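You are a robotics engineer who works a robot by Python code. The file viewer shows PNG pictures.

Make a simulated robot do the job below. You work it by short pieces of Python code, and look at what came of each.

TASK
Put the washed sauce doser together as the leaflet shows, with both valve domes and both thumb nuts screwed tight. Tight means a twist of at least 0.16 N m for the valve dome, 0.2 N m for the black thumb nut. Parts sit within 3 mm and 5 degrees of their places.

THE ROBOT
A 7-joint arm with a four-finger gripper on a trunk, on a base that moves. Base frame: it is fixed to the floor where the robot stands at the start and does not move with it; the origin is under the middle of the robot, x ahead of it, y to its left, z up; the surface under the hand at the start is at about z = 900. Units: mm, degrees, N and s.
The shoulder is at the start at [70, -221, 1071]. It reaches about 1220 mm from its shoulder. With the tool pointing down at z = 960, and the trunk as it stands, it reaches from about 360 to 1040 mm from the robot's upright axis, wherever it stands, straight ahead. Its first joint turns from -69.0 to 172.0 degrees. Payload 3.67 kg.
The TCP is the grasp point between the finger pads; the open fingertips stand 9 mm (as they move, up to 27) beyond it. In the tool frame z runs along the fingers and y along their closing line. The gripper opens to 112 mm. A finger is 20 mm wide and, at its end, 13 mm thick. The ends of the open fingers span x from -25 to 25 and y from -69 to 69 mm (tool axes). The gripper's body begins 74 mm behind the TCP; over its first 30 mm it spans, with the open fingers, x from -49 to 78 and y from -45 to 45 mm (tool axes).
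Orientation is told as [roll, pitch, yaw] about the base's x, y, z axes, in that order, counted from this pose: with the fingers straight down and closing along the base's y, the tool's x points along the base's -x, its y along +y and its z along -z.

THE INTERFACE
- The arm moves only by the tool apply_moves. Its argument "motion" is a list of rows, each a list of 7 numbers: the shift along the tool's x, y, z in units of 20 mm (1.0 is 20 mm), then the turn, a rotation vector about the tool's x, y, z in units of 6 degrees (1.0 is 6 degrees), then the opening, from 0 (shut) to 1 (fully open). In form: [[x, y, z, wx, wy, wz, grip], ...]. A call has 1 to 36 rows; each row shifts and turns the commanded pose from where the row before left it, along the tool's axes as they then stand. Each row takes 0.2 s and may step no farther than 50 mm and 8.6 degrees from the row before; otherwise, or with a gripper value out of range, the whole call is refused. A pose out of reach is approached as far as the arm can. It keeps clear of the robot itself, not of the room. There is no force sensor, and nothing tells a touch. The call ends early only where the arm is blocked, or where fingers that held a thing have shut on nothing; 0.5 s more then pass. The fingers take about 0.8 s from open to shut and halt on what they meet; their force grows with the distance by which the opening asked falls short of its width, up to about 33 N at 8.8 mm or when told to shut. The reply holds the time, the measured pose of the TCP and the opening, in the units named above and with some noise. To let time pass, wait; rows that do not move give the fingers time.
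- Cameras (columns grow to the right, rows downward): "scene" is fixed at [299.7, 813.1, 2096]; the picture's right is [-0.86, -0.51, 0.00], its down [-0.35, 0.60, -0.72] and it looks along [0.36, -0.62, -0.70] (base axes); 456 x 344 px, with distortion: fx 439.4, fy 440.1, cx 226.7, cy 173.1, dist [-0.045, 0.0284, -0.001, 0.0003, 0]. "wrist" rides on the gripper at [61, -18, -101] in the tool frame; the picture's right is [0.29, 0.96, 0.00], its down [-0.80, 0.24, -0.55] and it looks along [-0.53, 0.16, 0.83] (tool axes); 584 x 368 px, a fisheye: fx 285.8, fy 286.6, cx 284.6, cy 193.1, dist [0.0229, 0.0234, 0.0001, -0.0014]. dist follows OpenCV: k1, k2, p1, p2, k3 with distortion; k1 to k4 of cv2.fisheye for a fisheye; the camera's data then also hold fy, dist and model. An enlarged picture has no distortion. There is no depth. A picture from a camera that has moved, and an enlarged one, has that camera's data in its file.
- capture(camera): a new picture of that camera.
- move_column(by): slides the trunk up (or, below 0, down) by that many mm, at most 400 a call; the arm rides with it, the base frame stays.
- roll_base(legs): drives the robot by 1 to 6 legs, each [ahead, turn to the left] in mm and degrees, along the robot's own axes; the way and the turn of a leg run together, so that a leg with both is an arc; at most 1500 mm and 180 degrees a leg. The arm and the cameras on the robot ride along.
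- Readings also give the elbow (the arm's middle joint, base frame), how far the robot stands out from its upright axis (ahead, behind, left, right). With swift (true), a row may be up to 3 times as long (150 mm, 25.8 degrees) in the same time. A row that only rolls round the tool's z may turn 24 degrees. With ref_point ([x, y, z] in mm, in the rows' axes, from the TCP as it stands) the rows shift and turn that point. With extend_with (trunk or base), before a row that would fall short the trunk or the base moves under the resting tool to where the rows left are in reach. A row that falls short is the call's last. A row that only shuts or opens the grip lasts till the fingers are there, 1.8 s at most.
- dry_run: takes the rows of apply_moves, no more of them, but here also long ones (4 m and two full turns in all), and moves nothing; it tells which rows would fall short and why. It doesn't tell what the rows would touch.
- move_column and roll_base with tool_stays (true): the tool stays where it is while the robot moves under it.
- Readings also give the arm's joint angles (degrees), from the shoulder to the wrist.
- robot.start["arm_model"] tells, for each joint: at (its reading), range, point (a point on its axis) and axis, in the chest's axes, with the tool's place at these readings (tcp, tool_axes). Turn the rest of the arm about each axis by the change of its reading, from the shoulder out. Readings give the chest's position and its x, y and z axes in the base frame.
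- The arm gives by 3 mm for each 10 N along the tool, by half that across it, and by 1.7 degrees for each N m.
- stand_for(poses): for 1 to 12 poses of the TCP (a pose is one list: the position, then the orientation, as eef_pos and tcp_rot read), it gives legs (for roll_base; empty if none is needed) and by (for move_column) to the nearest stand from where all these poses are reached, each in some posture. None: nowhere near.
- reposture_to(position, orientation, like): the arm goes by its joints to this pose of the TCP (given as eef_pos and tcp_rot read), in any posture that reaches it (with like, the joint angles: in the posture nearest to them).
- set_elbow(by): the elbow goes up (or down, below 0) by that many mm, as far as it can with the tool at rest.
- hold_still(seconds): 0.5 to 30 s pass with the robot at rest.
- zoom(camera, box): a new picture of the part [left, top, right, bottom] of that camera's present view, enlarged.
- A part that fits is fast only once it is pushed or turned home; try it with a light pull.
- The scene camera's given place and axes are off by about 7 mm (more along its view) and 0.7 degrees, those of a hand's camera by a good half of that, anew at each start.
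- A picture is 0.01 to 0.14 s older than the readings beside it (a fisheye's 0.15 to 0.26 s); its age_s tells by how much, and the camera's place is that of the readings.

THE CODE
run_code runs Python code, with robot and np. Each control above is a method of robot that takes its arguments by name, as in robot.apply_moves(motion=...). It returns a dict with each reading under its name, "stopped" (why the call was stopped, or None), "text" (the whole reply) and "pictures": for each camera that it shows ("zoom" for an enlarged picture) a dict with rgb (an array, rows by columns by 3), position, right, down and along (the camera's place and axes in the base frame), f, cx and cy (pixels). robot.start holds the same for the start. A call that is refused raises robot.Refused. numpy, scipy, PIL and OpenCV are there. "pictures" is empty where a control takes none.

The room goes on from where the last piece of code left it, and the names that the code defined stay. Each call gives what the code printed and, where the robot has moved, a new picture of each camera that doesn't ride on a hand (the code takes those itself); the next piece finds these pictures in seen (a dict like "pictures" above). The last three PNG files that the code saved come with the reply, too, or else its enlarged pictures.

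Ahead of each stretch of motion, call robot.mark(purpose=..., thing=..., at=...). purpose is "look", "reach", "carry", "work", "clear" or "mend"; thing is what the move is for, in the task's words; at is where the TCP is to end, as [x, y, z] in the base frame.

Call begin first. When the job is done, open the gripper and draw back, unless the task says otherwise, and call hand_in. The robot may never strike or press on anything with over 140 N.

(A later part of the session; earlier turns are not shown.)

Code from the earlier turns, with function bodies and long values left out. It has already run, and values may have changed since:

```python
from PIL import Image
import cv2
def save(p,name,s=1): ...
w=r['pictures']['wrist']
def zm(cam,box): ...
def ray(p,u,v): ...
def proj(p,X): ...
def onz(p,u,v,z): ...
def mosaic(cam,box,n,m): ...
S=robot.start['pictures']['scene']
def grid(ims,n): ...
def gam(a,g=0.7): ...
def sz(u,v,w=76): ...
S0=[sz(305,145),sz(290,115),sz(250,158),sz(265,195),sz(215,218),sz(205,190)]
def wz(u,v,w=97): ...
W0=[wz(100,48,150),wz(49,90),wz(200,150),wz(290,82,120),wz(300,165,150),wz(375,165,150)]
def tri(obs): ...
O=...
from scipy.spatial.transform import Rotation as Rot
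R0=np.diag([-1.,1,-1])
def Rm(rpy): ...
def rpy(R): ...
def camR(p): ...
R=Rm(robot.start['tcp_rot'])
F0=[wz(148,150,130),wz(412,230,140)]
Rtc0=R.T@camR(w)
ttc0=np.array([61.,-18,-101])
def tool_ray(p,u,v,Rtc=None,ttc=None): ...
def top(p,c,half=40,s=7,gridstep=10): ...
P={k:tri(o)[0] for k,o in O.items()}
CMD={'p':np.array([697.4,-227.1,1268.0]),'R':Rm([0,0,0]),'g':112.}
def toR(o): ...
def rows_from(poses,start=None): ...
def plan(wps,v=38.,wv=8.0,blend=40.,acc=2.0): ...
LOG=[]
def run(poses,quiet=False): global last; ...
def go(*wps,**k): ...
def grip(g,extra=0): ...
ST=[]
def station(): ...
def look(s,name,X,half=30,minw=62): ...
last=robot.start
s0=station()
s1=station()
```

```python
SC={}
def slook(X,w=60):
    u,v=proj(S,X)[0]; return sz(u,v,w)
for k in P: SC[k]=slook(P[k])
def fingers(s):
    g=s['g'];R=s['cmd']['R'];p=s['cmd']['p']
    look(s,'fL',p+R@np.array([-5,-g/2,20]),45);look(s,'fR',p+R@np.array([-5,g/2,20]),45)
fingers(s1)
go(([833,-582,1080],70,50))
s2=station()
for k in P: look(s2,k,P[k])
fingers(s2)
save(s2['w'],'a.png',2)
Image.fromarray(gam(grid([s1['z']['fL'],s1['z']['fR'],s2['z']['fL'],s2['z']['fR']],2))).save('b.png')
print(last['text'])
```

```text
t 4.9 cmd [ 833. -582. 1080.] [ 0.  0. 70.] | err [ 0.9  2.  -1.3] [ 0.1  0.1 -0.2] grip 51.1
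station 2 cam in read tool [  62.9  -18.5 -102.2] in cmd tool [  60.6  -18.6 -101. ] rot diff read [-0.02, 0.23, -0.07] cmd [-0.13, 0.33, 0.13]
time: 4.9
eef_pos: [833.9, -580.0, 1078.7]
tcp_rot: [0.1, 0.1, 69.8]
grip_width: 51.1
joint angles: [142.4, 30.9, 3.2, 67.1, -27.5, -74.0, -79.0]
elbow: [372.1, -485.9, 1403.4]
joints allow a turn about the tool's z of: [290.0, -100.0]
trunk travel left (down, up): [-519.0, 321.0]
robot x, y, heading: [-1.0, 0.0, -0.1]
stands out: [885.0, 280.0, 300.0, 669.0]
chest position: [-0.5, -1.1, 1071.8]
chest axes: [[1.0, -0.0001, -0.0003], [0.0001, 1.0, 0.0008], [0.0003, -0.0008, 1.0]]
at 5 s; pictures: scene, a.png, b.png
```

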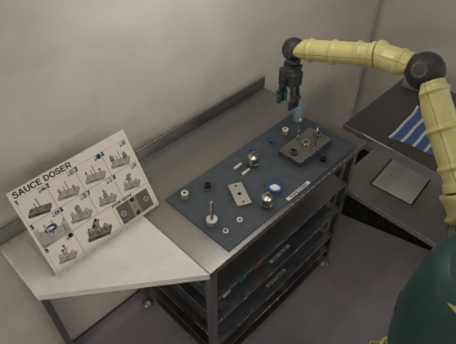

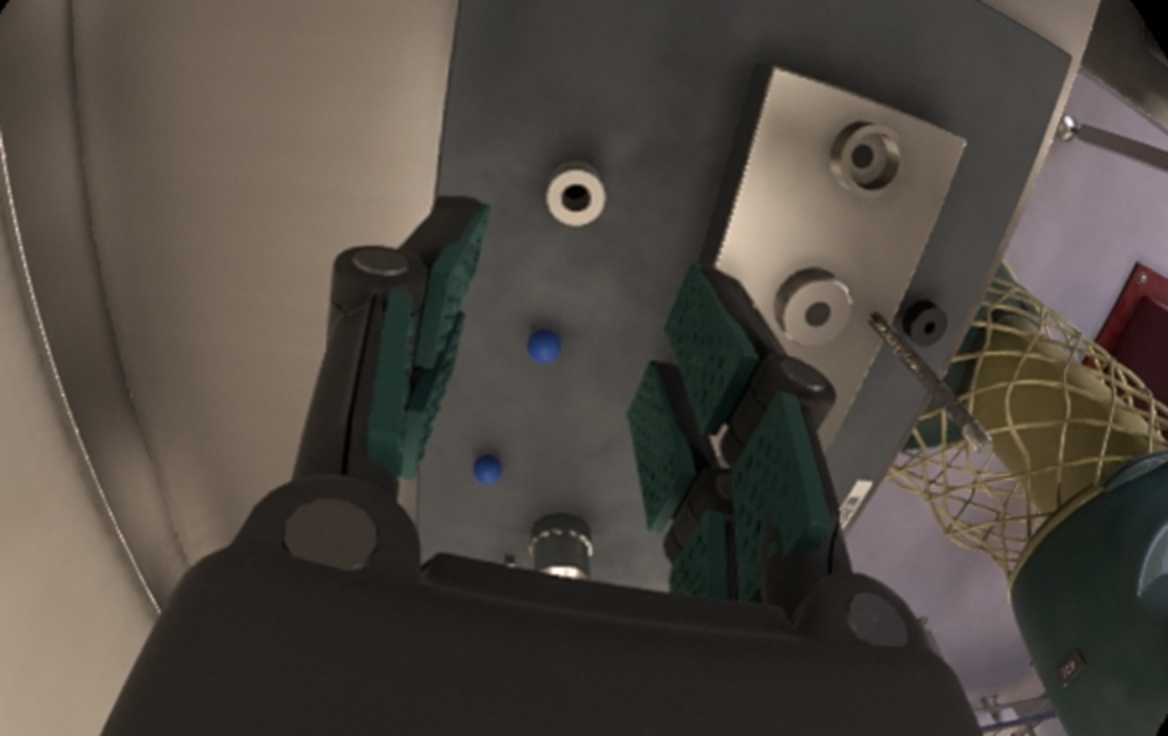

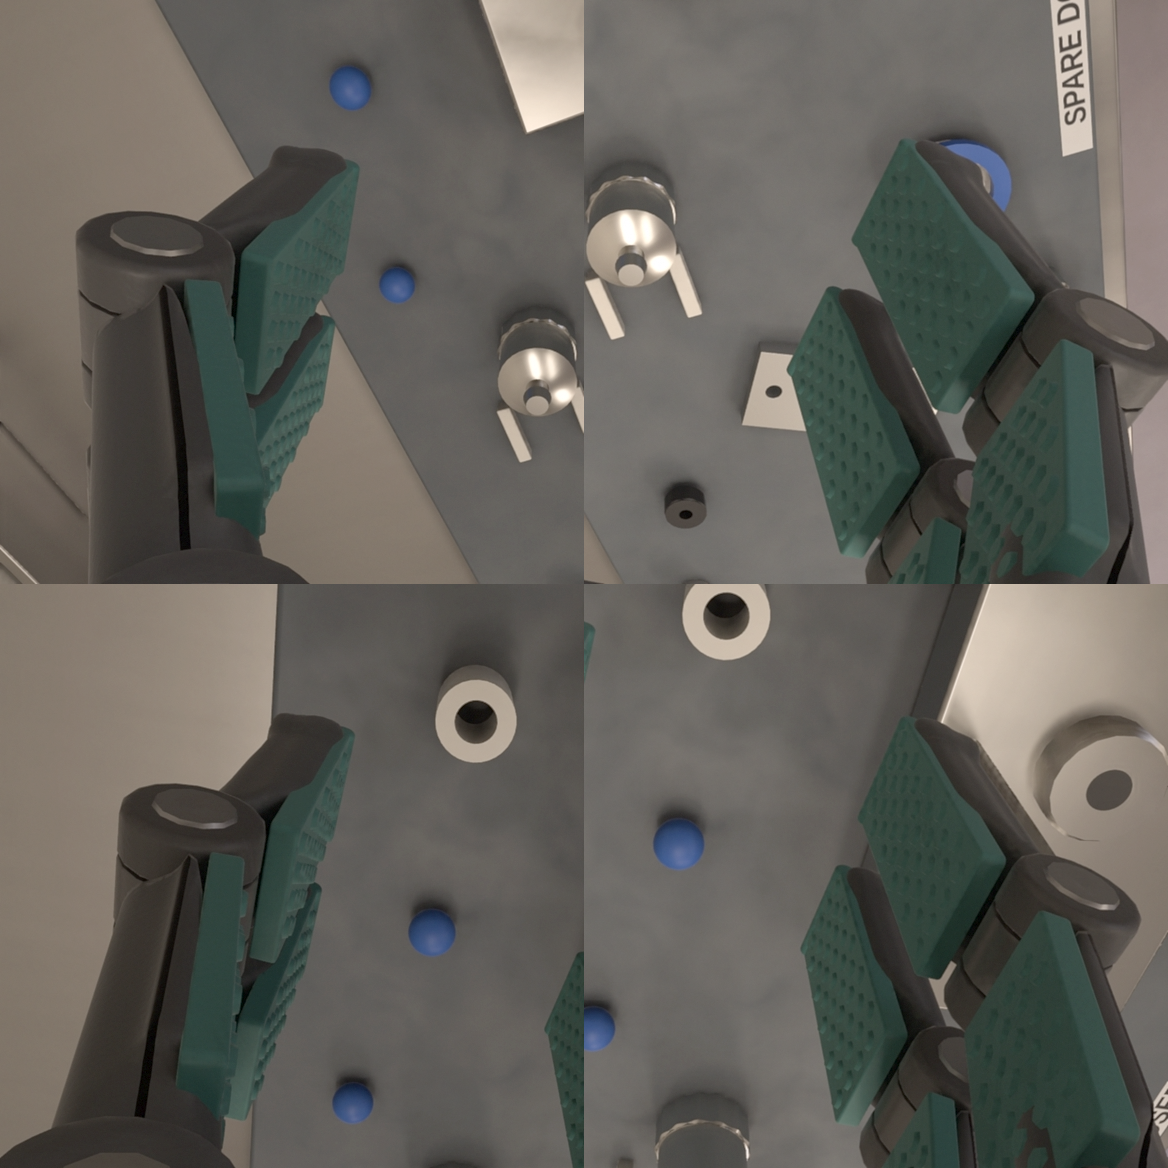

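```python
from scipy.ndimage import map_coordinates, gaussian_filter
from scipy.optimize import least_squares
def fitc(p,c,r,search=6.,sphere=False,rtol=0.06,sign=0,arc=None,chan=None,normal=None):
    c=np.array(c,float);s=max(6.,min(16.,130/r));half=r+search+3;n=int(2*half*s)//2*2
    e1,e2=np.array([0,-1.,0]),np.array([-1.,0,0])
    if sphere: normal=p['position']-c
    if normal is not None:
        nn=normal/np.linalg.norm(normal);e1=e1-nn*(e1@nn);e1/=np.linalg.norm(e1);e2=np.cross(e1,nn)
    i=(np.arange(n)-n/2)/s;A,B=np.meshgrid(i,i)
    uv=proj(p,c+A.reshape(-1,1)*e1+B.reshape(-1,1)*e2).astype(np.float32)
    im=cv2.remap(p['rgb'],uv[:,0].reshape(n,n),uv[:,1].reshape(n,n),cv2.INTER_CUBIC,borderMode=cv2.BORDER_REPLICATE)
    f=im.astype(float);g=f.mean(2) if chan is None else (f[...,2]-f[...,0])
    gx=gaussian_filter(g,1.5,order=(0,1));gy=gaussian_filter(g,1.5,order=(1,0))
    th=np.linspace(0,2*np.pi,90,endpoint=False) if arc is None else np.radians(np.linspace(arc[0],arc[1],70))
    cs,sn=np.cos(th),np.sin(th)
    def rad(x,y,cs,sn):
        co=[y*s+n/2,x*s+n/2];a=map_coordinates(gx,co,order=1);b=map_coordinates(gy,co,order=1)
        d=a*cs+b*sn;t=np.abs(-a*sn+b*cs)
        d=np.abs(d) if sign==0 else np.maximum(0,-sign*d)
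        return d,t
    o=np.arange(-search,search+.01,0.25);X,Y=np.meshgrid(o,o);best=(-1,)
    for rr in np.arange(r*(1-rtol),r*(1+rtol)+.01,0.2):
        d,t=rad(X.reshape(-1,1)+rr*cs,Y.reshape(-1,1)+rr*sn,cs,sn)
        sc=np.sqrt(np.maximum(0,d-1.5*t)).mean(1);k=sc.argmax()
        if sc[k]>best[0]: best=(sc[k],X.ravel()[k],Y.ravel()[k],rr)
    q=np.array(best[1:])
    for it in range(2):
        dr=np.arange(-0.7,0.71,0.03)[:,None]
        d,t=rad(q[0]+(q[2]+dr)*cs,q[1]+(q[2]+dr)*sn,cs,sn);k=d.argmax(0);m=d.max(0)
        ok=(k>0)&(k<len(dr)-1)&(m>0.25*np.median(m))&(t[k,np.arange(len(k))]<0.5*m)
        ex=q[0]+(q[2]+dr[k,0])*cs;ey=q[1]+(q[2]+dr[k,0])*sn
        if ok.sum()<8: break
        q=least_squares(lambda q:np.hypot(ex[ok]-q[0],ey[ok]-q[1])-q[2],q,loss='cauchy',f_scale=0.08).x
    res=np.hypot(ex-q[0],ey-q[1])-q[2];inl=ok&(np.abs(res)<0.2)
    vis=gam(im).copy()
    for t in th[::3]: cv2.circle(vis,(int(round((q[0]+q[2]*np.cos(t))*s+n/2)),int(round((q[1]+q[2]*np.sin(t))*s+n/2))),1,(255,0,0),-1)
    C=c+q[0]*e1+q[1]*e2
    return {'C':C,'r':q[2],'q':inl.mean(),'vis':cv2.resize(vis,(240,240),interpolation=cv2.INTER_AREA),'big':vis}
FE={ # name: (zoom key, guess, r, options)
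'sockL':('sockL',[737,-452,942],17.2,{}),'sockR':('sockR',[701,-608,942],17.2,{}),
'holeL':('sockL',[737,-452,930],5.9,{'sign':-1}),'holeR':('sockR',[701,-608,930],5.9,{'sign':-1}),
'spig':('spig',[719,-530,942],7,{'sign':-1}),
'seat1':('seat1',P['seat1'],13.1,{'sign':1}),'seat2':('seat2',P['seat2'],13.1,{'sign':1}),
'ball1':('ball1',P['ball1'],9,{'sphere':True,'chan':1,'sign':1,'rtol':.12}),'ball2':('ball2',P['ball2'],9,{'sphere':True,'chan':1,'sign':1,'rtol':.12}),
'nut1':('nut1',[628,-506,916],4.3,{'sign':-1}),'nut2':('nut2',P['nut2'],4.3,{'sign':-1}),
'ph1':('ph1',P['ph1'],4.7,{'sign':-1}),'ph2':('ph2',P['ph2'],7.2,{'sign':-1}),'ph3':('ph3',P['ph3'],4.7,{'sign':-1}),
'ring':('post',P['post'],28.2,{'chan':1,'sign':1}),
'sr1':('sr1',P['sr1'],11,{'sign':1,'rtol':.12}),'sr2':('sr2',P['sr2'],11,{'sign':1,'rtol':.12}),
'dome1':('dome1',P['dome1'],5.6,{}),'dome2':('dome2',P['dome2'],5.6,{}),
}
E={k:np.array(v[1],float) for k,v in FE.items()};ER={k:v[2] for k,v in FE.items()}
def label(v,t):
    v=v.copy();cv2.putText(v,t,(3,14),cv2.FONT_HERSHEY_SIMPLEX,0.5,(255,255,0),1,cv2.LINE_AA);return v
def inview(p,X):
    if p is None: return False
    u,v=proj(p,X)[0];h,w_=p['rgb'].shape[:2];return 0<u<w_ and 0<v<h
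CAND={}
POSE={}
def cal(sid,p):
    if sid not in POSE: return p
    q=dict(p);t,Rc=POSE[sid];q.update(position=t,right=Rc[:,0],down=Rc[:,1],along=Rc[:,2]);return q
def detect(sid,names=None,search=6.,shift=(0,0,0)):
    vs=[]
    for k in names or FE:
        zk,_,_,op=FE[k];p=SC.get(zk) if sid=='S' else ST[sid]['z'].get(zk)
        if p is None: continue
        p=cal(sid,p)
        if not inview(p,E[k]): continue
        f=fitc(p,E[k]+shift,ER[k],search,**op)
        d=camR(p).T@(f['C']-p['position']);L=np.linalg.norm(d)
        CAND[(sid,k)]={'d':d/L,'a':f['r']/L,'q':f['q'],'C':f['C'],'r':f['r']}
        vs.append(label(f['vis'],f"{sid} {k} q{f['q']:.2f} r{f['r']:.2f}"))
    return vs
Image.fromarray(grid(detect(0),6)).save('a.png')
Image.fromarray(grid(detect(1,search=8)+detect(2,search=9),6)).save('b.png')
Image.fromarray(grid(detect('S'),6)).save('c.png')
```

```text
at 5 s; pictures: a.png, b.png, c.png
```

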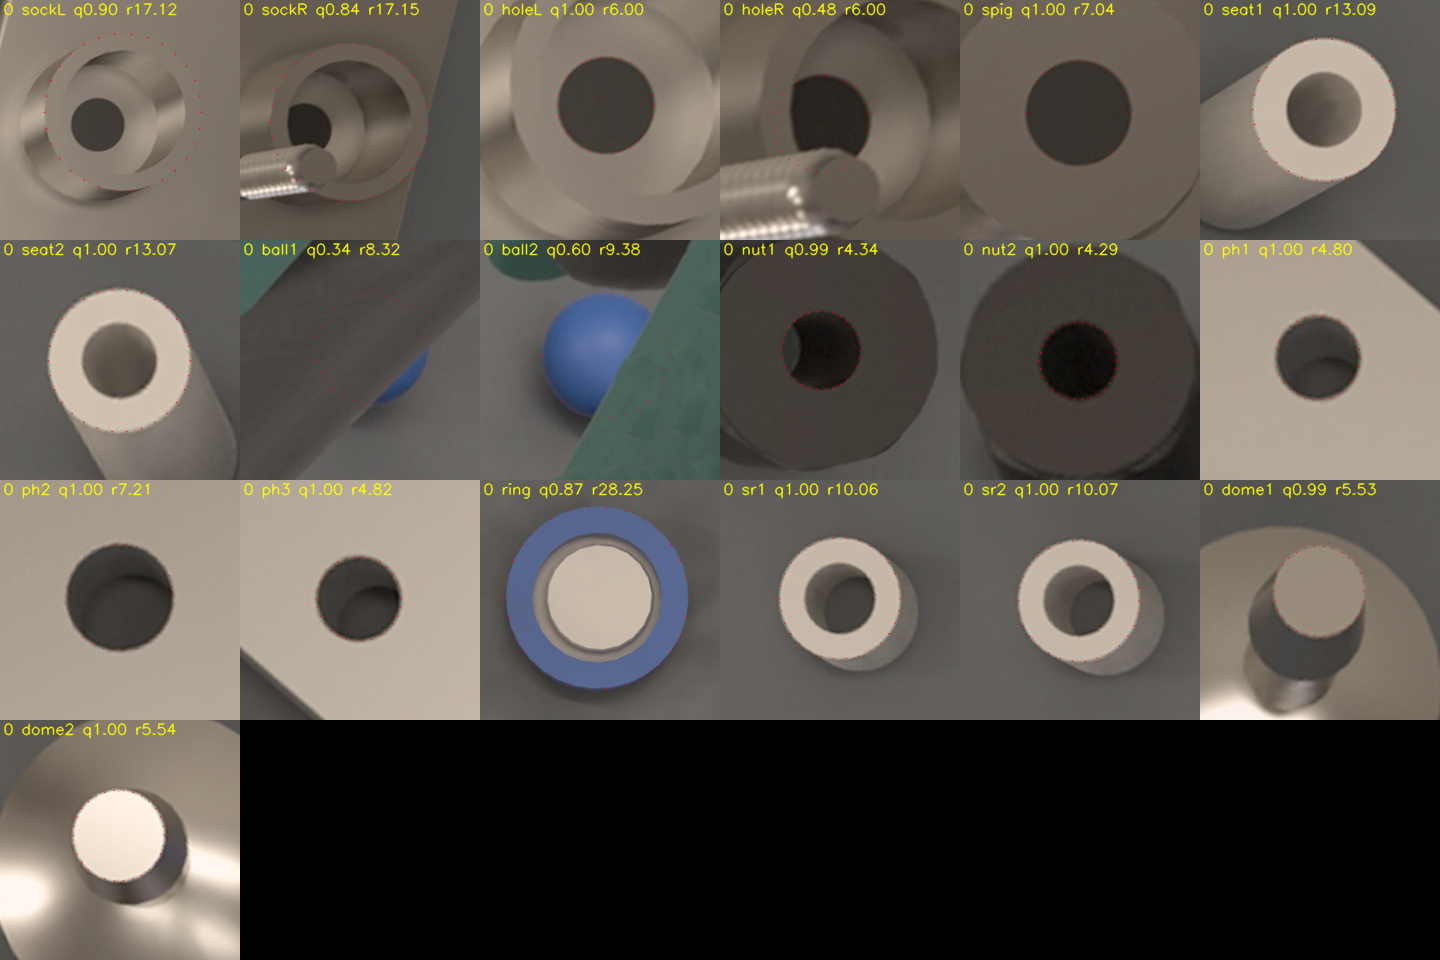

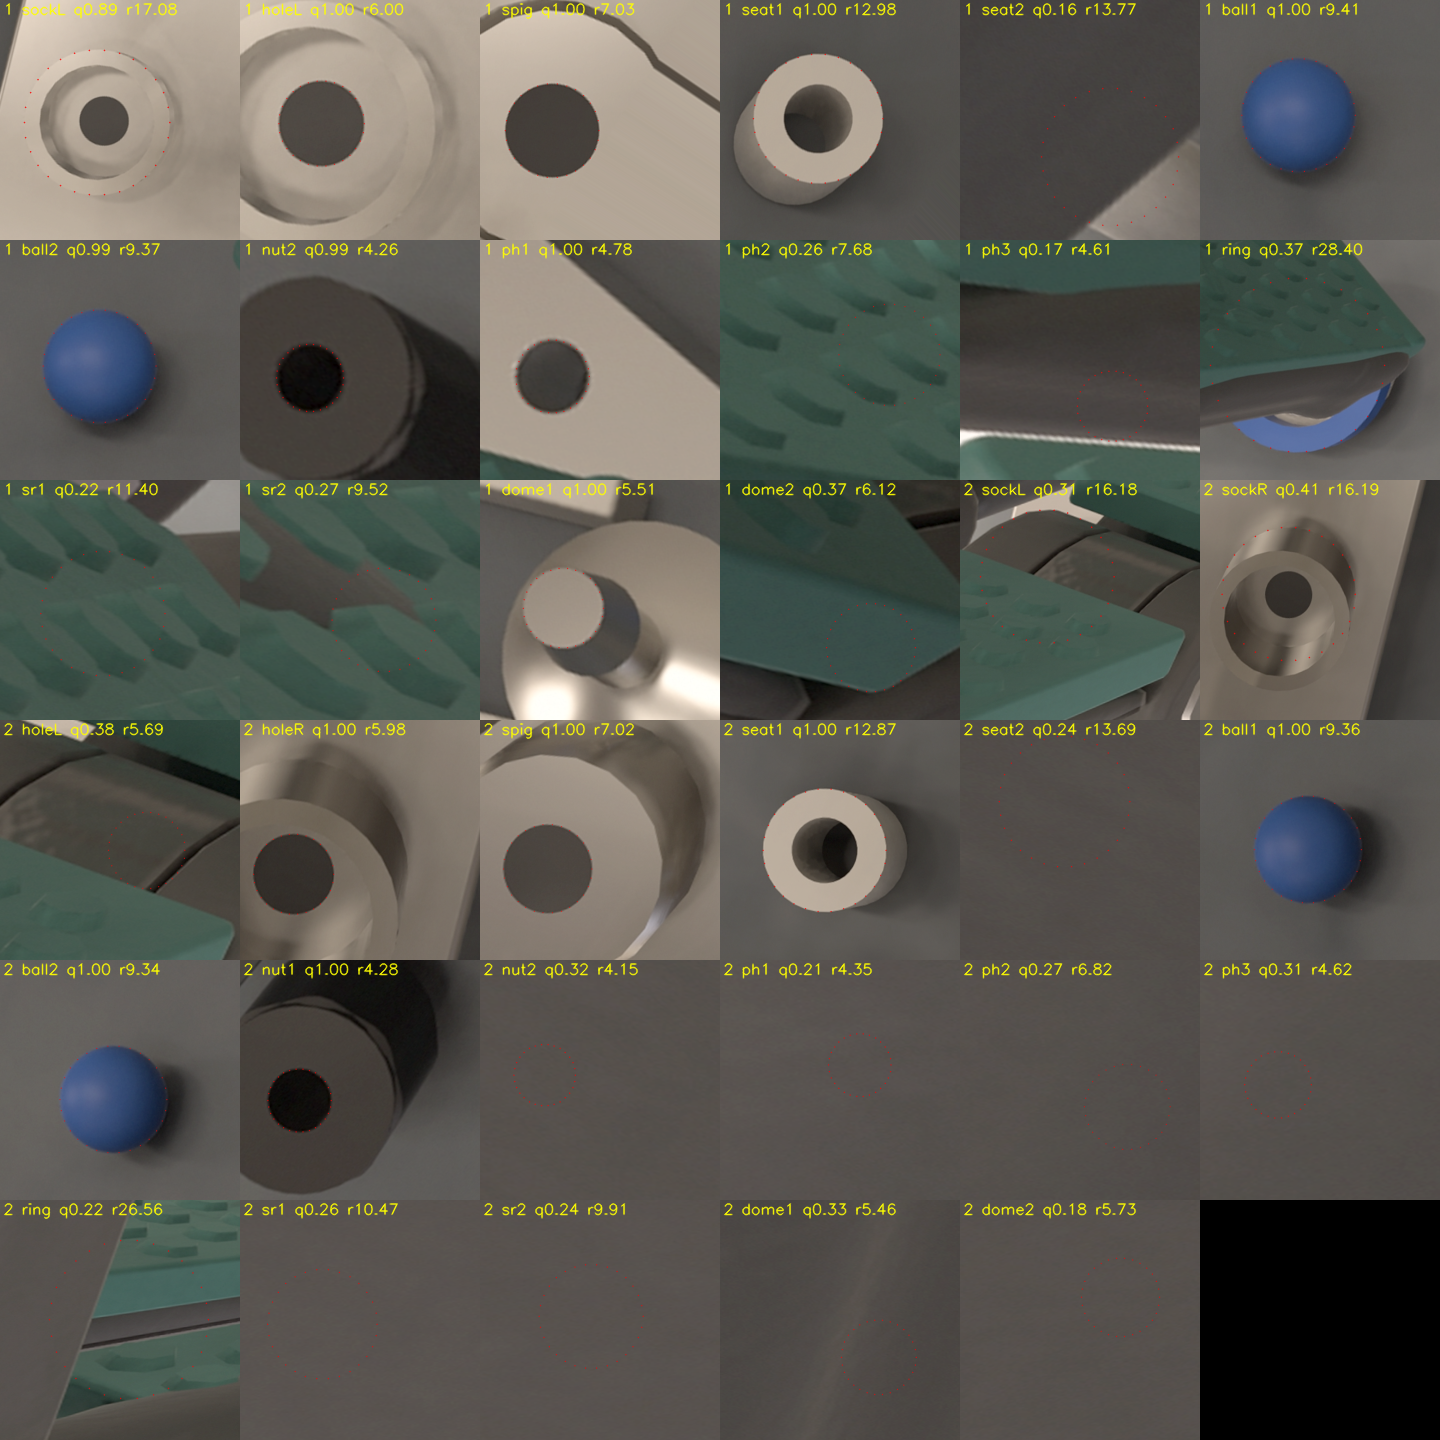

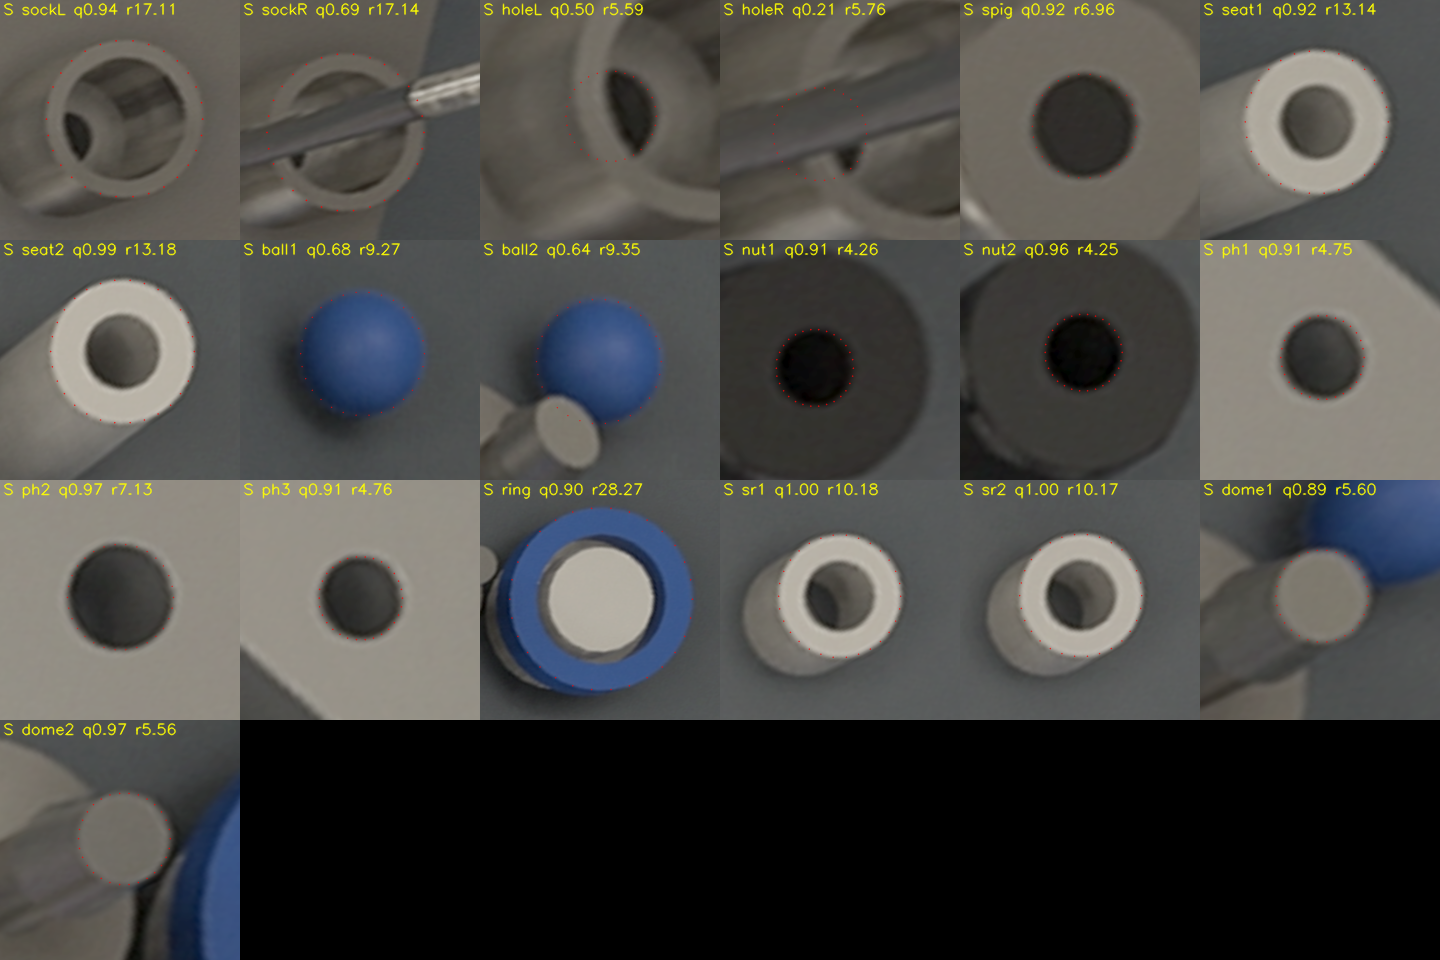

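```python
OBS={k:v for k,v in CAND.items() if v['q']>0.58}
def cdir(p,u,v):
    d=np.array([(u-p['cx'])/p['f'],(v-p['cy'])/p['f'],1]);return d/np.linalg.norm(d)
PAIRS=[('seat1','seat2'),('ball1','ball2'),('nut1','nut2'),('dome1','dome2'),('sr1','sr2'),('ph1','ph3'),('holeL','holeR'),('sockL','sockR')]
COAX=[('sockL','holeL'),('sockR','holeR')]
MID=[('spig','holeL','holeR')]
def orth(M):
    u,_,vt=np.linalg.svd(M);return u@vt
MNT=np.zeros(6);JIT={}
def rv(a): return Rot.from_rotvec(a,degrees=True).as_matrix()
def campose(sid,mnt,j):
    if sid=='S': return S['position']+j[:3],rv(j[3:])@orth(camR(S))
    w=ST[sid]['w'];Rc=orth(camR(w))
    return w['position']+Rc@mnt[:3]+j[:3],rv(j[3:])@Rc@rv(mnt[3:])
def BA(sp=0.3,sr=0.05,verbose=True):
    global MNT
    sids=sorted({k[0] for k in OBS},key=str);ns=sorted({k[1] for k in OBS})
    x0=np.r_[MNT,np.concatenate([JIT.get(s,np.zeros(6)) for s in sids]),np.concatenate([np.r_[E[n],ER[n]] for n in ns])]
    si=np.array([sids.index(k[0]) for k in OBS]);ni=np.array([ns.index(k[1]) for k in OBS])
    D=np.array([o['d'] for o in OBS.values()]);Aa=np.array([o['a'] for o in OBS.values()]);Q=np.array([1 if o['q']>0.85 else 2.5 for o in OBS.values()])
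    sg=np.array([0.15 if k[0]=='S' else 0.07 for k in OBS])*Q
    def un(x): return x[:6],x[6:6+6*len(sids)].reshape(-1,6),x[6+6*len(sids):].reshape(-1,4)
    def f(x,raw=False):
        m,J,X=un(x);ps=[campose(s,m,j) for s,j in zip(sids,J)]
        T=np.array([p[0] for p in ps])[si];RR=np.array([p[1] for p in ps])[si]
        c=np.einsum('nji,nj->ni',RR,X[ni,:3]-T);L=np.linalg.norm(c,axis=1)
        e=c-D*L[:,None];er=np.where(Aa>0,Aa*L-X[ni,3],0)
        if raw: return e,er
        r=[(e/sg[:,None]).ravel(),er/(sg*0.7),m[:3]/4,m[3:]/0.45]
        for s,j in zip(sids,J): r+=[j[:3]/(9 if s=='S' else sp),j[3:]/(0.7 if s=='S' else sr)]
        g=lambda n:X[ns.index(n)]
        for a,b in PAIRS:
            if a in ns and b in ns: r.append([(g(a)[2]-g(b)[2])/0.08,(g(a)[3]-g(b)[3])/0.02])
        for a,b in COAX:
            if a in ns and b in ns: r.append((g(a)[:2]-g(b)[:2])/0.05)
        for a,b,c_ in MID:
            if a in ns and b in ns and c_ in ns: r.append((g(a)[:2]-(g(b)[:2]+g(c_)[:2])/2)/0.1)
        return np.concatenate(r)
    sol=least_squares(f,x0,loss='soft_l1',f_scale=2.)
    MNT,J,X=un(sol.x);sd=np.sqrt(np.diag(np.linalg.pinv(sol.jac.T@sol.jac)))
    for s,j in zip(sids,J): JIT[s]=j;POSE[s]=campose(s,MNT,j)
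    for n,x in zip(ns,X): E[n]=x[:3].copy();ER[n]=x[3]
    e,er=f(sol.x,True)
    print('cost',round(sol.cost,1),'n',len(OBS),'mount tool',(Rtc0@MNT[:3]).round(2).tolist(),MNT[3:].round(2).tolist(),'sd',sd[:6].round(2).tolist())
    for s in (sids if verbose else [s for s in sids if s!='S' and s>=len(ST)-2]): print(' jit',s,JIT[s].round(2).tolist())
    if verbose:
        for n,x,s in zip(ns,X,un(sd)[2]): print(' ',n,x.round(2).tolist(),s[:3])
    print(' big res',[(k,round(float(np.linalg.norm(a)),2),round(float(b),2)) for k,a,b in zip(OBS,e,er) if np.linalg.norm(a)>0.25 or abs(b)>0.15])
BA(0.05,0.01,False)
BA(0.6,0.12)
```

```text
cost 45.4 n 49 mount tool [7.31, -6.23, 0.39] [0.16, 0.63, -0.55] sd [0.94, 2.64, 3.83, 0.04, 0.08, 0.11]
 jit 1 [0.05, -0.02, -0.08, -0.02, -0.01, -0.05]
 jit 2 [-0.03, 0.0, 0.05, 0.01, 0.01, 0.01]
 big res [((0, 'ball2'), 0.27, -0.04), (('S', 'ball1'), 0.57, -0.23), (('S', 'ball2'), 0.74, -0.15)]
cost 9.0 n 49 mount tool [4.98, -0.71, -0.7] [0.03, 0.12, 0.21] sd [1.74, 2.8, 3.46, 0.08, 0.16, 0.21]
 jit 0 [0.0, 0.22, 0.1, 0.06, 0.05, 0.04]
 jit 1 [-0.03, -0.36, -0.41, -0.07, -0.01, -0.09]
 jit 2 [0.03, 0.14, 0.32, 0.07, -0.01, 0.05]
 jit S [-1.87, -1.5, -3.48, -0.08, 0.2, 0.11]
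  ball1 [850.72, -496.67, 909.48, 9.46] [1.3 1.3 4.6]
  ball2 [895.18, -408.86, 909.48, 9.46] [1.  1.1 4.6]
  dome1 [853.2, -335.6, 970.32, 5.53] [1.  1.1 4.5]
  dome2 [708.53, -171.5, 970.33, 5.53] [1.4 1.6 4.5]
  holeL [732.18, -450.58, 931.29, 5.98] [1.4 1.6 4.5]
  holeR [693.9, -602.43, 931.28, 5.98] [1.9 2.  4.5]
  nut1 [622.74, -501.58, 917.02, 4.29] [1.8 2.  4.6]
  nut2 [941.26, -141.92, 917.03, 4.29] [1.2 1.  4.6]
  ph1 [849.93, -193.76, 909.9, 4.79] [1.1 1.1 4.6]
  ph2 [818.01, -166.23, 909.92, 7.2] [1.2 1.2 4.6]
  ph3 [786.1, -138.69, 909.9, 4.79] [1.3 1.4 4.6]
  ring [718.21, -258.01, 914.86, 28.14] [1.3 1.5 4.6]
  seat1 [828.63, -581.61, 924.04, 13.08] [1.6 1.6 4.5]
  seat2 [985.74, -55.73, 924.03, 13.08] [1.4 1.2 4.5]
  sockL [732.18, -450.58, 943.1, 17.05] [1.4 1.6 4.5]
  sockR [693.9, -602.43, 943.1, 17.05] [1.9 2.  4.5]
  spig [713.04, -526.5, 944.31, 6.99] [1.6 1.8 4.5]
  sr1 [757.8, -61.74, 907.99, 10.08] [1.6 1.6 4.6]
  sr2 [774.97, 6.38, 907.99, 10.08] [1.8 1.7 4.6]
 big res [(('S', 'ball1'), 0.08, -0.2)]
at 5 s; pictures: none, as the robot has not moved
```

```python
FO=[] # (station, side, corner index, dir)
def addf(sid,p,side,pts):
    for ci,q in pts.items(): FO.append((sid,side,ci,cdir(p,*q)))
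addf(0,F0[0],-1,{0:(420,118),1:(413,273),2:(407,342),3:(401,462)});addf(0,F0[1],1,{0:(238,46),1:(171,155),2:(137,209),3:(83,296)})
addf(1,s1['z']['fL'],-1,{0:(359,166),2:(335,320)});addf(1,s1['z']['fR'],1,{0:(318,141),1:(268,239),2:(242,288),3:(203,371)})
addf(2,s2['z']['fL'],-1,{0:(354,148),2:(321,303)});addf(2,s2['z']['fR'],1,{0:(320,133),1:(274,234),2:(252,283),3:(216,364)})
Rtc0=orth(Rtc0)
def ff(x):
    t=x[:3];Rr=rv(x[3:6])@Rtc0;xs=[x[6],x[7],-x[7],-x[6]];zt=[9,x[8],x[9]];hg=[56,x[10],x[11]]
    r=[]
    for sid,side,ci,d in FO:
        c=Rr.T@(np.array([xs[ci],side*hg[sid],zt[sid]])-t);r+=list((c-d*np.linalg.norm(c))/0.25)
    return np.r_[r,x[3:6]/0.45]
so=least_squares(ff,[61,-18,-101,0,0,0,24.5,5.5,20,25,38,25]);print(so.x.round(2).tolist(),so.cost,np.sqrt(np.diag(np.linalg.inv(so.jac.T@so.jac))).round(2).tolist())
```

```text
[65.93, -18.76, -106.79, -0.27, -0.02, 0.11, 24.74, 5.24, 21.47, 25.59, 38.29, 25.74] 5.405020032952331 [0.71, 0.78, 0.43, 0.27, 0.32, 0.14, 0.11, 0.09, 0.33, 0.35, 0.16, 0.13]
at 5 s; pictures: none, as the robot has not moved
```

```python
def tip(g): return -33+np.sqrt(3600-(g/2-13)**2)
G=np.r_[65.9,-18.8,-106.8,0,0,0, 61,-18,-101,0,0,0, 24.7,5.2,21.5,25.6,38.3,25.7, 0,0,0,0,0,0]
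JIT={'S':JIT['S']};TOOL={};NOCMD=set()
def toolpose(sid,j):
    c=ST[sid]['cmd'];return c['p']+j[:3],rv(j[3:])@c['R']
def campose(sid,g,j):
    if sid=='S': return S['position']+j[:3],rv(j[3:])@orth(camR(S))
    p,R=toolpose(sid,j);return p+R@g[:3],R@rv(g[3:6])@Rtc0
def rdiff(A,B): return Rot.from_matrix(A@B.T).as_rotvec(degrees=True)
def BA(verbose=False):
    global G
    sids=sorted({k[0] for k in OBS},key=lambda s:-1 if s=='S' else s);ns=sorted({k[1] for k in OBS});ng=len(G)
    x0=np.r_[G,np.concatenate([JIT.get(s,np.zeros(6)) for s in sids]),np.concatenate([np.r_[E[n],ER[n]] for n in ns])]
    si=np.array([sids.index(k[0]) for k in OBS]);ni=np.array([ns.index(k[1]) for k in OBS])
    D=np.array([o['d'] for o in OBS.values()]);Aa=np.array([o['a'] for o in OBS.values()]);Q=np.array([1 if o['q']>0.85 else 2.5 for o in OBS.values()])
    sg=np.array([0.1 if k[0]=='S' else 0.04 for k in OBS])*Q
    FD=np.array([f[3] for f in FO]);Fs=np.array([f[0] for f in FO]);Fside=np.array([f[1] for f in FO]);Fc=np.array([f[2] for f in FO])
    def un(x): return x[:ng],x[ng:ng+6*len(sids)].reshape(-1,6),x[ng+6*len(sids):].reshape(-1,4)
    ws=sids[1:]
    Cp=np.array([ST[s]['cmd']['p'] for s in ws]);CR=np.array([ST[s]['cmd']['R'] for s in ws])
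    Mp=np.array([ST[s]['p'] for s in ws]);Mr=np.array([rdiff(ST[s]['R'],ST[s]['cmd']['R']) for s in ws])
    Wp=np.array([ST[s]['w']['position'] for s in ws]);Wr=np.array([rdiff(orth(camR(ST[s]['w']))@Rtc0.T,ST[s]['cmd']['R']) for s in ws])
    cw=np.array([0.1 if s in NOCMD else 1 for s in ws])[:,None]
    def f(x,raw=False):
        g,J,X=un(x);Jw=J[1:]
        tp=Cp+Jw[:,:3];tR=rv(Jw[:,3:])@CR;sp=campose('S',g,J[0])
        T=np.vstack([sp[0][None],tp+tR@g[:3]])[si];RR=np.concatenate([sp[1][None],tR@(rv(g[3:6])@Rtc0)])[si]
        c=np.einsum('nji,nj->ni',RR,X[ni,:3]-T);L=np.linalg.norm(c,axis=1)
        e=c-D*L[:,None];er=np.where(Aa>0,Aa*L-X[ni,3],0)
        if raw: return e,er
        r=[(e/sg[:,None]).ravel(),er/(sg*0.8),(g[:3]-ttc0)/5,g[3:6]/0.45,(g[6:9]-ttc0)/0.3,g[9:12]/0.15,g[18:21]/1.,g[21:24]/0.1,J[0,:3]/9,J[0,3:]/0.7]
        r+=[((tp-Mp)/0.7).ravel(),((Jw[:,3:]-Mr)/0.1).ravel(),((tp+tR@g[6:9]-Wp)/0.5).ravel(),((Jw[:,3:]+CR@g[9:12]-Wr)/0.1).ravel(),(cw*(Jw[:,:3]-g[18:21])/0.6).ravel(),(cw*(Jw[:,3:]-g[21:24])/0.1).ravel()]
        xs=np.array([g[12],g[13],-g[13],-g[12]]);zt=np.array([9,g[14],g[15]]);hg=np.array([56,g[16],g[17]])
        c=(np.stack([xs[Fc],Fside*hg[Fs],zt[Fs]],1)-g[:3])@(rv(g[3:6])@Rtc0);r.append(((c-FD*np.linalg.norm(c,axis=1)[:,None])/0.25).ravel())
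        gg=lambda n:X[ns.index(n)]
        for a,b in PAIRS:
            if a in ns and b in ns: r.append([(gg(a)[2]-gg(b)[2])/0.08,(gg(a)[3]-gg(b)[3])/0.02])
        for a,b in COAX:
            if a in ns and b in ns: r.append((gg(a)[:2]-gg(b)[:2])/0.05)
        for a,b,c_ in MID:
            if a in ns and b in ns and c_ in ns: r.append((gg(a)[:2]-(gg(b)[:2]+gg(c_)[:2])/2)/0.1)
        r.append((X[:,3]-un(x0)[2][:,3])/3)
        return np.concatenate(r)
    sol=least_squares(f,x0,loss='soft_l1',f_scale=2.,max_nfev=25)
    G,J,X=un(sol.x);sd=np.sqrt(np.diag(np.linalg.pinv(sol.jac.T@sol.jac)))
    for s,j in zip(sids,J):
        JIT[s]=j;POSE[s]=campose(s,G,j)
        if s!='S': TOOL[s]=toolpose(s,j)
    for n,x in zip(ns,X): E[n]=x[:3].copy();ER[n]=x[3]
    e,er=f(sol.x,True)
    print('cost',round(sol.cost,1),'n',len(OBS),'mount',G[:6].round(2).tolist(),'sd',sd[:6].round(2).tolist(),'cmd off',G[18:].round(2).tolist())
    for s in (sids if verbose else sids[-2:]): print(' true-cmd',s,JIT[s].round(2).tolist())
    if verbose:
        for n,x,s in zip(ns,X,un(sd)[2]): print(' ',n,x.round(2).tolist(),s[:3])
    print(' big res',[(k,round(float(np.linalg.norm(a)),2),round(float(b),2)) for k,a,b in zip(OBS,e,er) if np.linalg.norm(a)>0.25 or abs(b)>0.25])
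BA(True)
```

```text
cost 520.2 n 49 mount [64.88, -18.57, -104.6, -0.05, 0.53, 0.05] sd [0.38, 0.25, 0.52, 0.07, 0.07, 0.1] cmd off [0.01, 0.0, -0.03, -0.02, -0.0, 0.0]
 true-cmd S [-1.88, -1.38, -3.44, -0.09, 0.2, 0.12]
 true-cmd 0 [0.12, -0.23, -1.48, 0.21, -0.05, 0.06]
 true-cmd 1 [0.3, 0.01, -0.79, -0.12, -0.04, 0.08]
 true-cmd 2 [-0.04, 0.09, -0.46, -0.11, 0.03, -0.15]
  ball1 [851.05, -496.9, 909.64, 9.51] [0.4 0.4 0.9]
  ball2 [895.61, -408.89, 909.62, 9.5] [0.5 0.4 0.9]
  dome1 [853.27, -335.48, 970.55, 5.54] [0.5 0.4 0.8]
  dome2 [708.65, -171.23, 970.51, 5.55] [0.6 0.5 0.8]
  holeL [732.01, -450.68, 931.45, 6.01] [0.4 0.4 0.8]
  holeR [693.68, -602.68, 931.42, 6.01] [0.5 0.6 0.8]
  nut1 [622.46, -501.98, 917.13, 4.3] [0.5 0.6 0.9]
  nut2 [941.19, -141.8, 917.09, 4.29] [0.7 0.6 0.9]
  ph1 [849.86, -193.55, 910.05, 4.8] [0.6 0.5 0.9]
  ph2 [818.01, -166.03, 910.01, 7.21] [0.6 0.5 0.9]
  ph3 [786.1, -138.44, 910.04, 4.8] [0.6 0.6 0.9]
  ring [718.15, -257.92, 914.87, 28.21] [0.5 0.5 0.9]
  seat1 [828.73, -582.05, 924.1, 13.14] [0.5 0.5 0.9]
  seat2 [985.67, -55.64, 924.06, 13.12] [0.8 0.7 0.9]
  sockL [732.04, -450.65, 943.26, 17.12] [0.4 0.4 0.8]
  sockR [693.76, -602.64, 943.21, 17.12] [0.5 0.6 0.8]
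  spig [712.82, -526.73, 944.69, 7.02] [0.5 0.5 0.8]
  sr1 [757.81, -61.44, 908.19, 10.09] [0.8 0.7 0.9]
  sr2 [774.99, 6.7, 908.21, 10.09] [0.8 0.8 0.9]
 big res [((0, 'sockR'), 0.39, -0.03), ((0, 'ball2'), 0.51, -0.06), ((1, 'sockL'), 0.25, 0.04), ((1, 'spig'), 0.28, 0.03), ((1, 'seat1'), 0.76, 0.03), ((1, 'dome1'), 0.61, -0.0), ((2, 'holeR'), 0.36, 0.0), (('S', 'sockL'), 0.29, -0.07), (('S', 'sockR'), 0.31, -0.04), (('S', 'spig'), 0.31, -0.09), (('S', 'seat1'), 0.25, -0.01), (('S', 'ball1'), 0.34, -0.25), (('S', 'ball2'), 0.52, -0.16), (('S', 'nut1'), 0.43, -0.05), (('S', 'dome2'), 0.3, -0.01)]
at 5 s; pictures: none, as the robot has not moved
```

```python
import types, scipy.optimize
_ls=scipy.optimize.least_squares
def least_squares(f,x0,**k):
    if 'max_nfev' not in k: return _ls(f,x0,**k)
    x=np.array(x0,float);fs=k.get('f_scale',2.)
    for it in range(7):
        r=f(x);J=np.stack([(f(x+1e-4*e)-r)/1e-4 for e in np.eye(len(x))],1)
        dx=np.zeros(len(x));wv=np.ones(len(r))
        for _ in range(6):
            Jw=J*wv[:,None];dx=-np.linalg.solve(Jw.T@Jw+1e-6*np.eye(len(x)),Jw.T@(r*wv));wv=(1+((r+J@dx)/fs)**2)**-0.25
        x+=dx
        if np.abs(dx).max()<0.02: break
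    r=f(x)
    return types.SimpleNamespace(x=x,jac=Jw,cost=float((fs**2*(np.sqrt(1+(r/fs)**2)-1)).sum()))
BA(True)
```

```text
cost 35.5 n 49 mount [65.41, -18.77, -107.1, -0.27, 0.24, 0.11] sd [0.18, 0.18, 0.22, 0.05, 0.06, 0.06] cmd off [0.5, 0.05, -0.32, -0.04, 0.03, -0.01]
 true-cmd S [1.59, -1.9, 0.5, -0.08, 0.21, 0.02]
 true-cmd 0 [0.05, 0.0, -0.28, 0.01, 0.03, 0.06]
 true-cmd 1 [0.94, -0.54, -0.98, -0.11, -0.01, 0.04]
 true-cmd 2 [0.7, 0.71, 0.14, -0.05, 0.12, -0.16]
  ball1 [851.03, -495.85, 915.29, 9.44] [0.3 0.3 0.6]
  ball2 [895.53, -408.24, 915.3, 9.44] [0.4 0.3 0.6]
  dome1 [853.77, -335.05, 976.02, 5.52] [0.4 0.3 0.5]
  dome2 [709.59, -170.97, 976.06, 5.53] [0.4 0.4 0.5]
  holeL [732.77, -449.69, 937.07, 5.97] [0.3 0.3 0.5]
  holeR [694.37, -601.24, 937.05, 5.98] [0.4 0.4 0.5]
  nut1 [623.42, -500.46, 922.83, 4.29] [0.4 0.4 0.6]
  nut2 [941.93, -141.77, 922.85, 4.28] [0.5 0.5 0.6]
  ph1 [850.68, -193.4, 915.75, 4.78] [0.4 0.4 0.6]
  ph2 [818.86, -165.87, 915.75, 7.19] [0.5 0.4 0.6]
  ph3 [787.05, -138.32, 915.75, 4.79] [0.5 0.5 0.6]
  ring [719.08, -257.37, 920.69, 28.1] [0.4 0.4 0.6]
  seat1 [828.87, -580.61, 929.81, 13.06] [0.4 0.4 0.6]
  seat2 [986.49, -55.78, 929.8, 13.06] [0.6 0.6 0.6]
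  sockL [732.76, -449.68, 948.88, 17.03] [0.3 0.3 0.5]
  sockR [694.36, -601.25, 948.88, 17.03] [0.4 0.4 0.5]
  spig [713.56, -525.46, 950.06, 6.98] [0.3 0.3 0.5]
  sr1 [758.9, -61.44, 913.88, 10.06] [0.5 0.6 0.6]
  sr2 [776.14, 6.56, 913.87, 10.06] [0.6 0.6 0.6]
 big res []
at 5 s; pictures: none, as the robot has not moved
```

```python
MAT=905.8
for sid,k in ((0,'sockL'),(1,'sockL'),(2,'sockR')):
    f=fitc(cal(sid,ST[sid]['z'][k]),E[k],13.6,1.5);print(k,f['C'].round(2).tolist(),f['r'],f['q'])
for sid in (0,2):
    f=fitc(cal(sid,ST[sid]['z']['spig']),E['spig'],18,1.5);print('spig',f['C'].round(2).tolist(),f['r'],f['q'])
for k,v in FE.items():
    if k in P: P[k]=E[k].copy()
P['post']=E['ring'].copy()
robot.mark(purpose='reach',thing='first valve seat',at=[828.9,-580.6,946.5])
go(([828.3,-581.1,946.5],70,42))
s3=station()
def guess(s):
    POSE[s['id']]=campose(s['id'],G,G[18:24]);TOOL[s['id']]=toolpose(s['id'],G[18:24])
def look(s,name,X,half=30,minw=62):
    if s['id'] not in POSE: guess(s)
    w=cal(s['id'],s['w']);u,v=proj(w,X)[0];d=np.linalg.norm(np.array(X)-w['position'])
    h=max(half/d*w['f'],minw/2)
    box=[max(0,u-h),max(0,v-h),min(584,u+h),min(368,v+h)]
    if box[2]-box[0]<8 or box[3]-box[1]<8: return None
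    try: p=zm('wrist',box)
    except robot.Refused as e:
        print(name,e);return None
    s['z'][name]=p;return p
LIVE=set(FE)
def locate(s,qmin=0.7,search=3.5,fn='b.png',ba=True):
    sid=s['id'];guess(s)
    for zk in {FE[k][0] for k in LIVE}: look(s,zk,P[zk])
    vs=[];n=0
    for k in sorted(LIVE):
        v=detect(sid,[k],search)
        if v and CAND[(sid,k)]['q']>qmin and abs(CAND[(sid,k)]['r']/ER[k]-1)<0.03: OBS[(sid,k)]=CAND[(sid,k)];vs+=v
    print('seen',[k[1] for k in OBS if k[0]==sid])
    if vs:
        if fn: Image.fromarray(grid(vs,6)).save(fn)
        if ba: BA()
locate(s3)
save(s3['w'],'a.png',2)
def intool(s,X): p,R=TOOL[s['id']];return R.T@(np.array(X)-p)
print(intool(s3,E['seat1']))
```

```text
sockL [732.74, -449.68, 948.88] 13.418888918444695 0.6666666666666666
sockL [732.77, -449.68, 948.88] 13.407586085014538 0.7111111111111111
sockR [694.38, -601.25, 948.88] 13.41630486720945 0.7333333333333333
spig [713.55, -525.3, 950.06] 17.781228023885816 0.8666666666666667
spig [713.7, -525.61, 950.06] 17.771775891388252 0.6111111111111112
t 6.5 cmd [ 828.3 -581.1  946.5] [ 0.  0. 70.] | err [ 0.6  1.6 -0.9] [0.3 0.1 0. ] grip 42.6
station 3 cam in read tool [  62.4  -17.5 -102.4] in cmd tool [  60.5  -18.1 -101.5] rot diff read [0.07, 0.27, -0.3] cmd [-0.23, 0.37, -0.3]
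seen ['ball1', 'nut1', 'seat1', 'sockR', 'spig']
cost 52.5 n 54 mount [65.4, -18.84, -107.15, -0.3, 0.26, 0.12] sd [0.18, 0.17, 0.21, 0.05, 0.05, 0.06] cmd off [0.44, 0.26, -0.32, -0.04, 0.08, -0.01]
 true-cmd 2 [0.11, 0.96, -0.12, -0.03, 0.12, -0.18]
 true-cmd 3 [1.33, 0.39, 0.18, -0.09, 0.26, 0.09]
 big res []
[ 0.1  1.4 17. ]
at 6 s; pictures: scene, b.png, a.png
```

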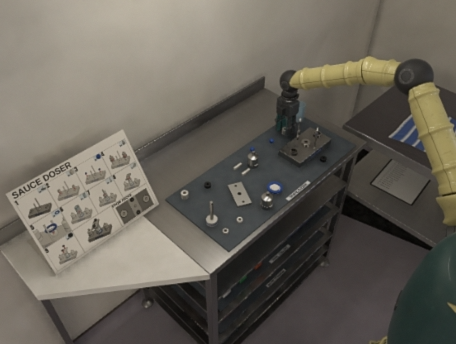

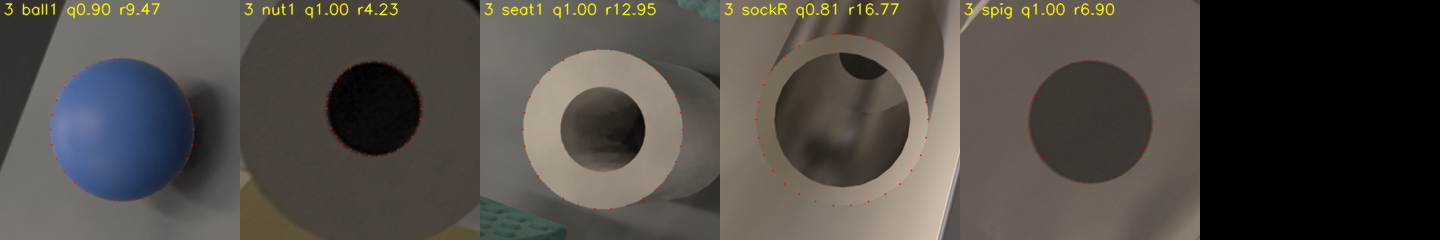

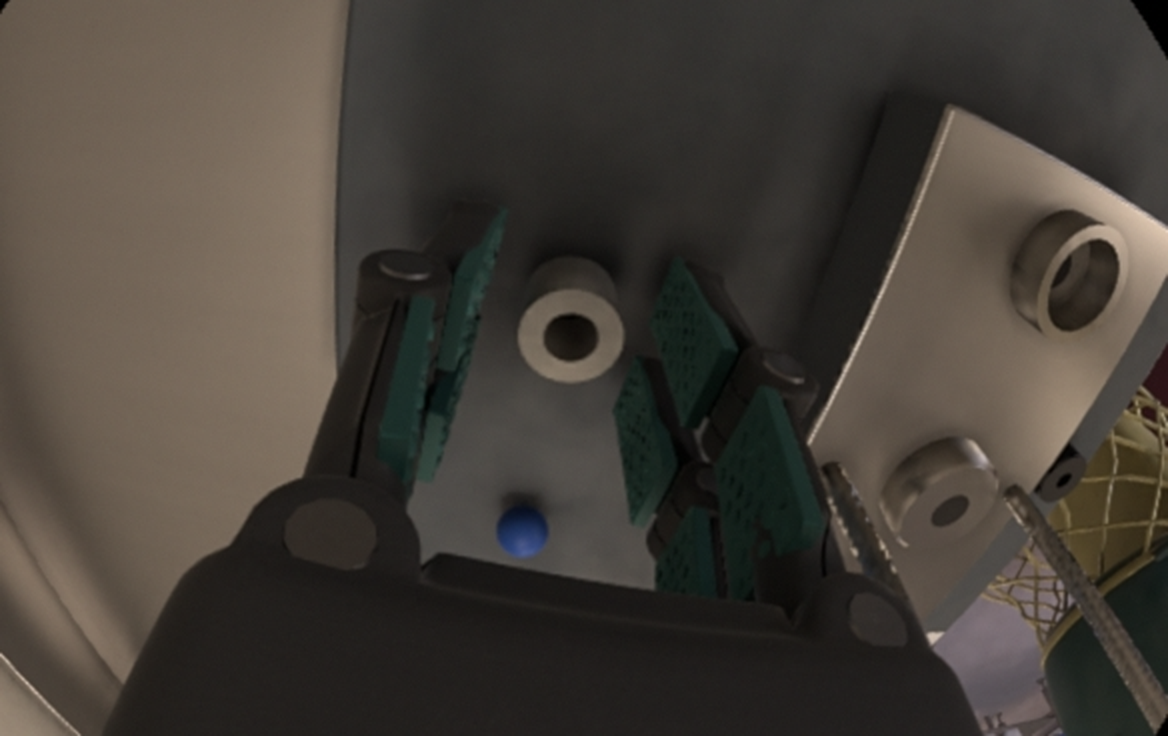

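```python
LIVE.discard('seat1')
grip(0)
def toolcam(p):
    q=dict(p);Rc=R0@rv(G[3:6])@Rtc0;q.update(position=R0@G[:3],right=Rc[:,0],down=Rc[:,1],along=Rc[:,2]);return q
def held(s,X,r,search=3,half=30,name='held',**op):
    # circle of known radius r near X (tool frame); returns centre in tool frame at given z, and from size
    if s['id'] not in POSE: guess(s)
    p,R=TOOL[s['id']];z=look(s,name,p+R@np.array(X,float),half)
    q=toolcam(z);f=fitc(q,R0@np.array(X,float),r,search,**op)
    C=R0@f['C'];C2=G[:3]+(C-G[:3])*r/f['r']
    print('held',C.round(2).tolist(),'r',round(f['r'],2),'q',round(f['q'],2),'by size',C2.round(2).tolist())
    return C,C2,f
s=station();C,C2,f=held(s,[0,0,17],ER['seat1'],sign=1)
assert 18<last['grip_width']<27
robot.mark(purpose='carry',thing='first valve seat',at=[694.4,-601.3,978])
go(([828.3,-581.1,1020],70),([770,-620,1025],70),([694,-601.5,1020],70),([694,-601.5,994],70),v=30)
s=station();locate(s);C,C2,f=held(s,[0,0,17],ER['seat1'],sign=1)
save(s['w'],'a.png',2);Image.fromarray(grid([gam(s['z']['held']['rgb']),f['big']],2)).save('c.png')
print(intool(s,E['sockR']))
```

```text
t 7.2 cmd [ 828.3 -581.1  946.5] [ 0.  0. 70.] | err [ 0.7  1.1 -1. ] [0.3 0.  0. ] grip 23.0
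station 4 cam in read tool [  61.7  -18.1 -101.6] in cmd tool [  60.4  -18.9 -100.5] rot diff read [-0.04, 0.37, -0.17] cmd [-0.34, 0.37, -0.17]
held [-1.43, 0.43, 17.0] r 13.23 q 0.79 by size [-0.51, 0.16, 15.29]
t 9.7 cmd [ 694.  -601.5  994. ] [ 0.  0. 70.] | err [ 0.6  2.1 -1.9] [0.4 0.  0. ] grip 23.0
station 5 cam in read tool [  64.1  -17.6 -101.7] in cmd tool [ 61.9 -18.2 -99.7] rot diff read [0.2, 0.3, -0.15] cmd [-0.2, 0.3, -0.15]
seen ['spig']
cost 62.3 n 55 mount [65.4, -18.83, -107.15, -0.28, 0.26, 0.1] sd [0.17, 0.16, 0.21, 0.05, 0.05, 0.06] cmd off [0.4, 0.36, -0.58, -0.02, 0.11, -0.0]
 true-cmd 3 [1.48, 0.45, 0.06, -0.08, 0.27, 0.09]
 true-cmd 5 [-0.15, 0.61, -1.23, 0.05, 0.23, 0.01]
 big res []
held [-1.38, 0.48, 17.0] r 13.19 q 0.5 by size [-0.65, 0.26, 15.65]
[-0.  -0.2 44.1]
at 10 s; pictures: scene, b.png, a.png, c.png
```

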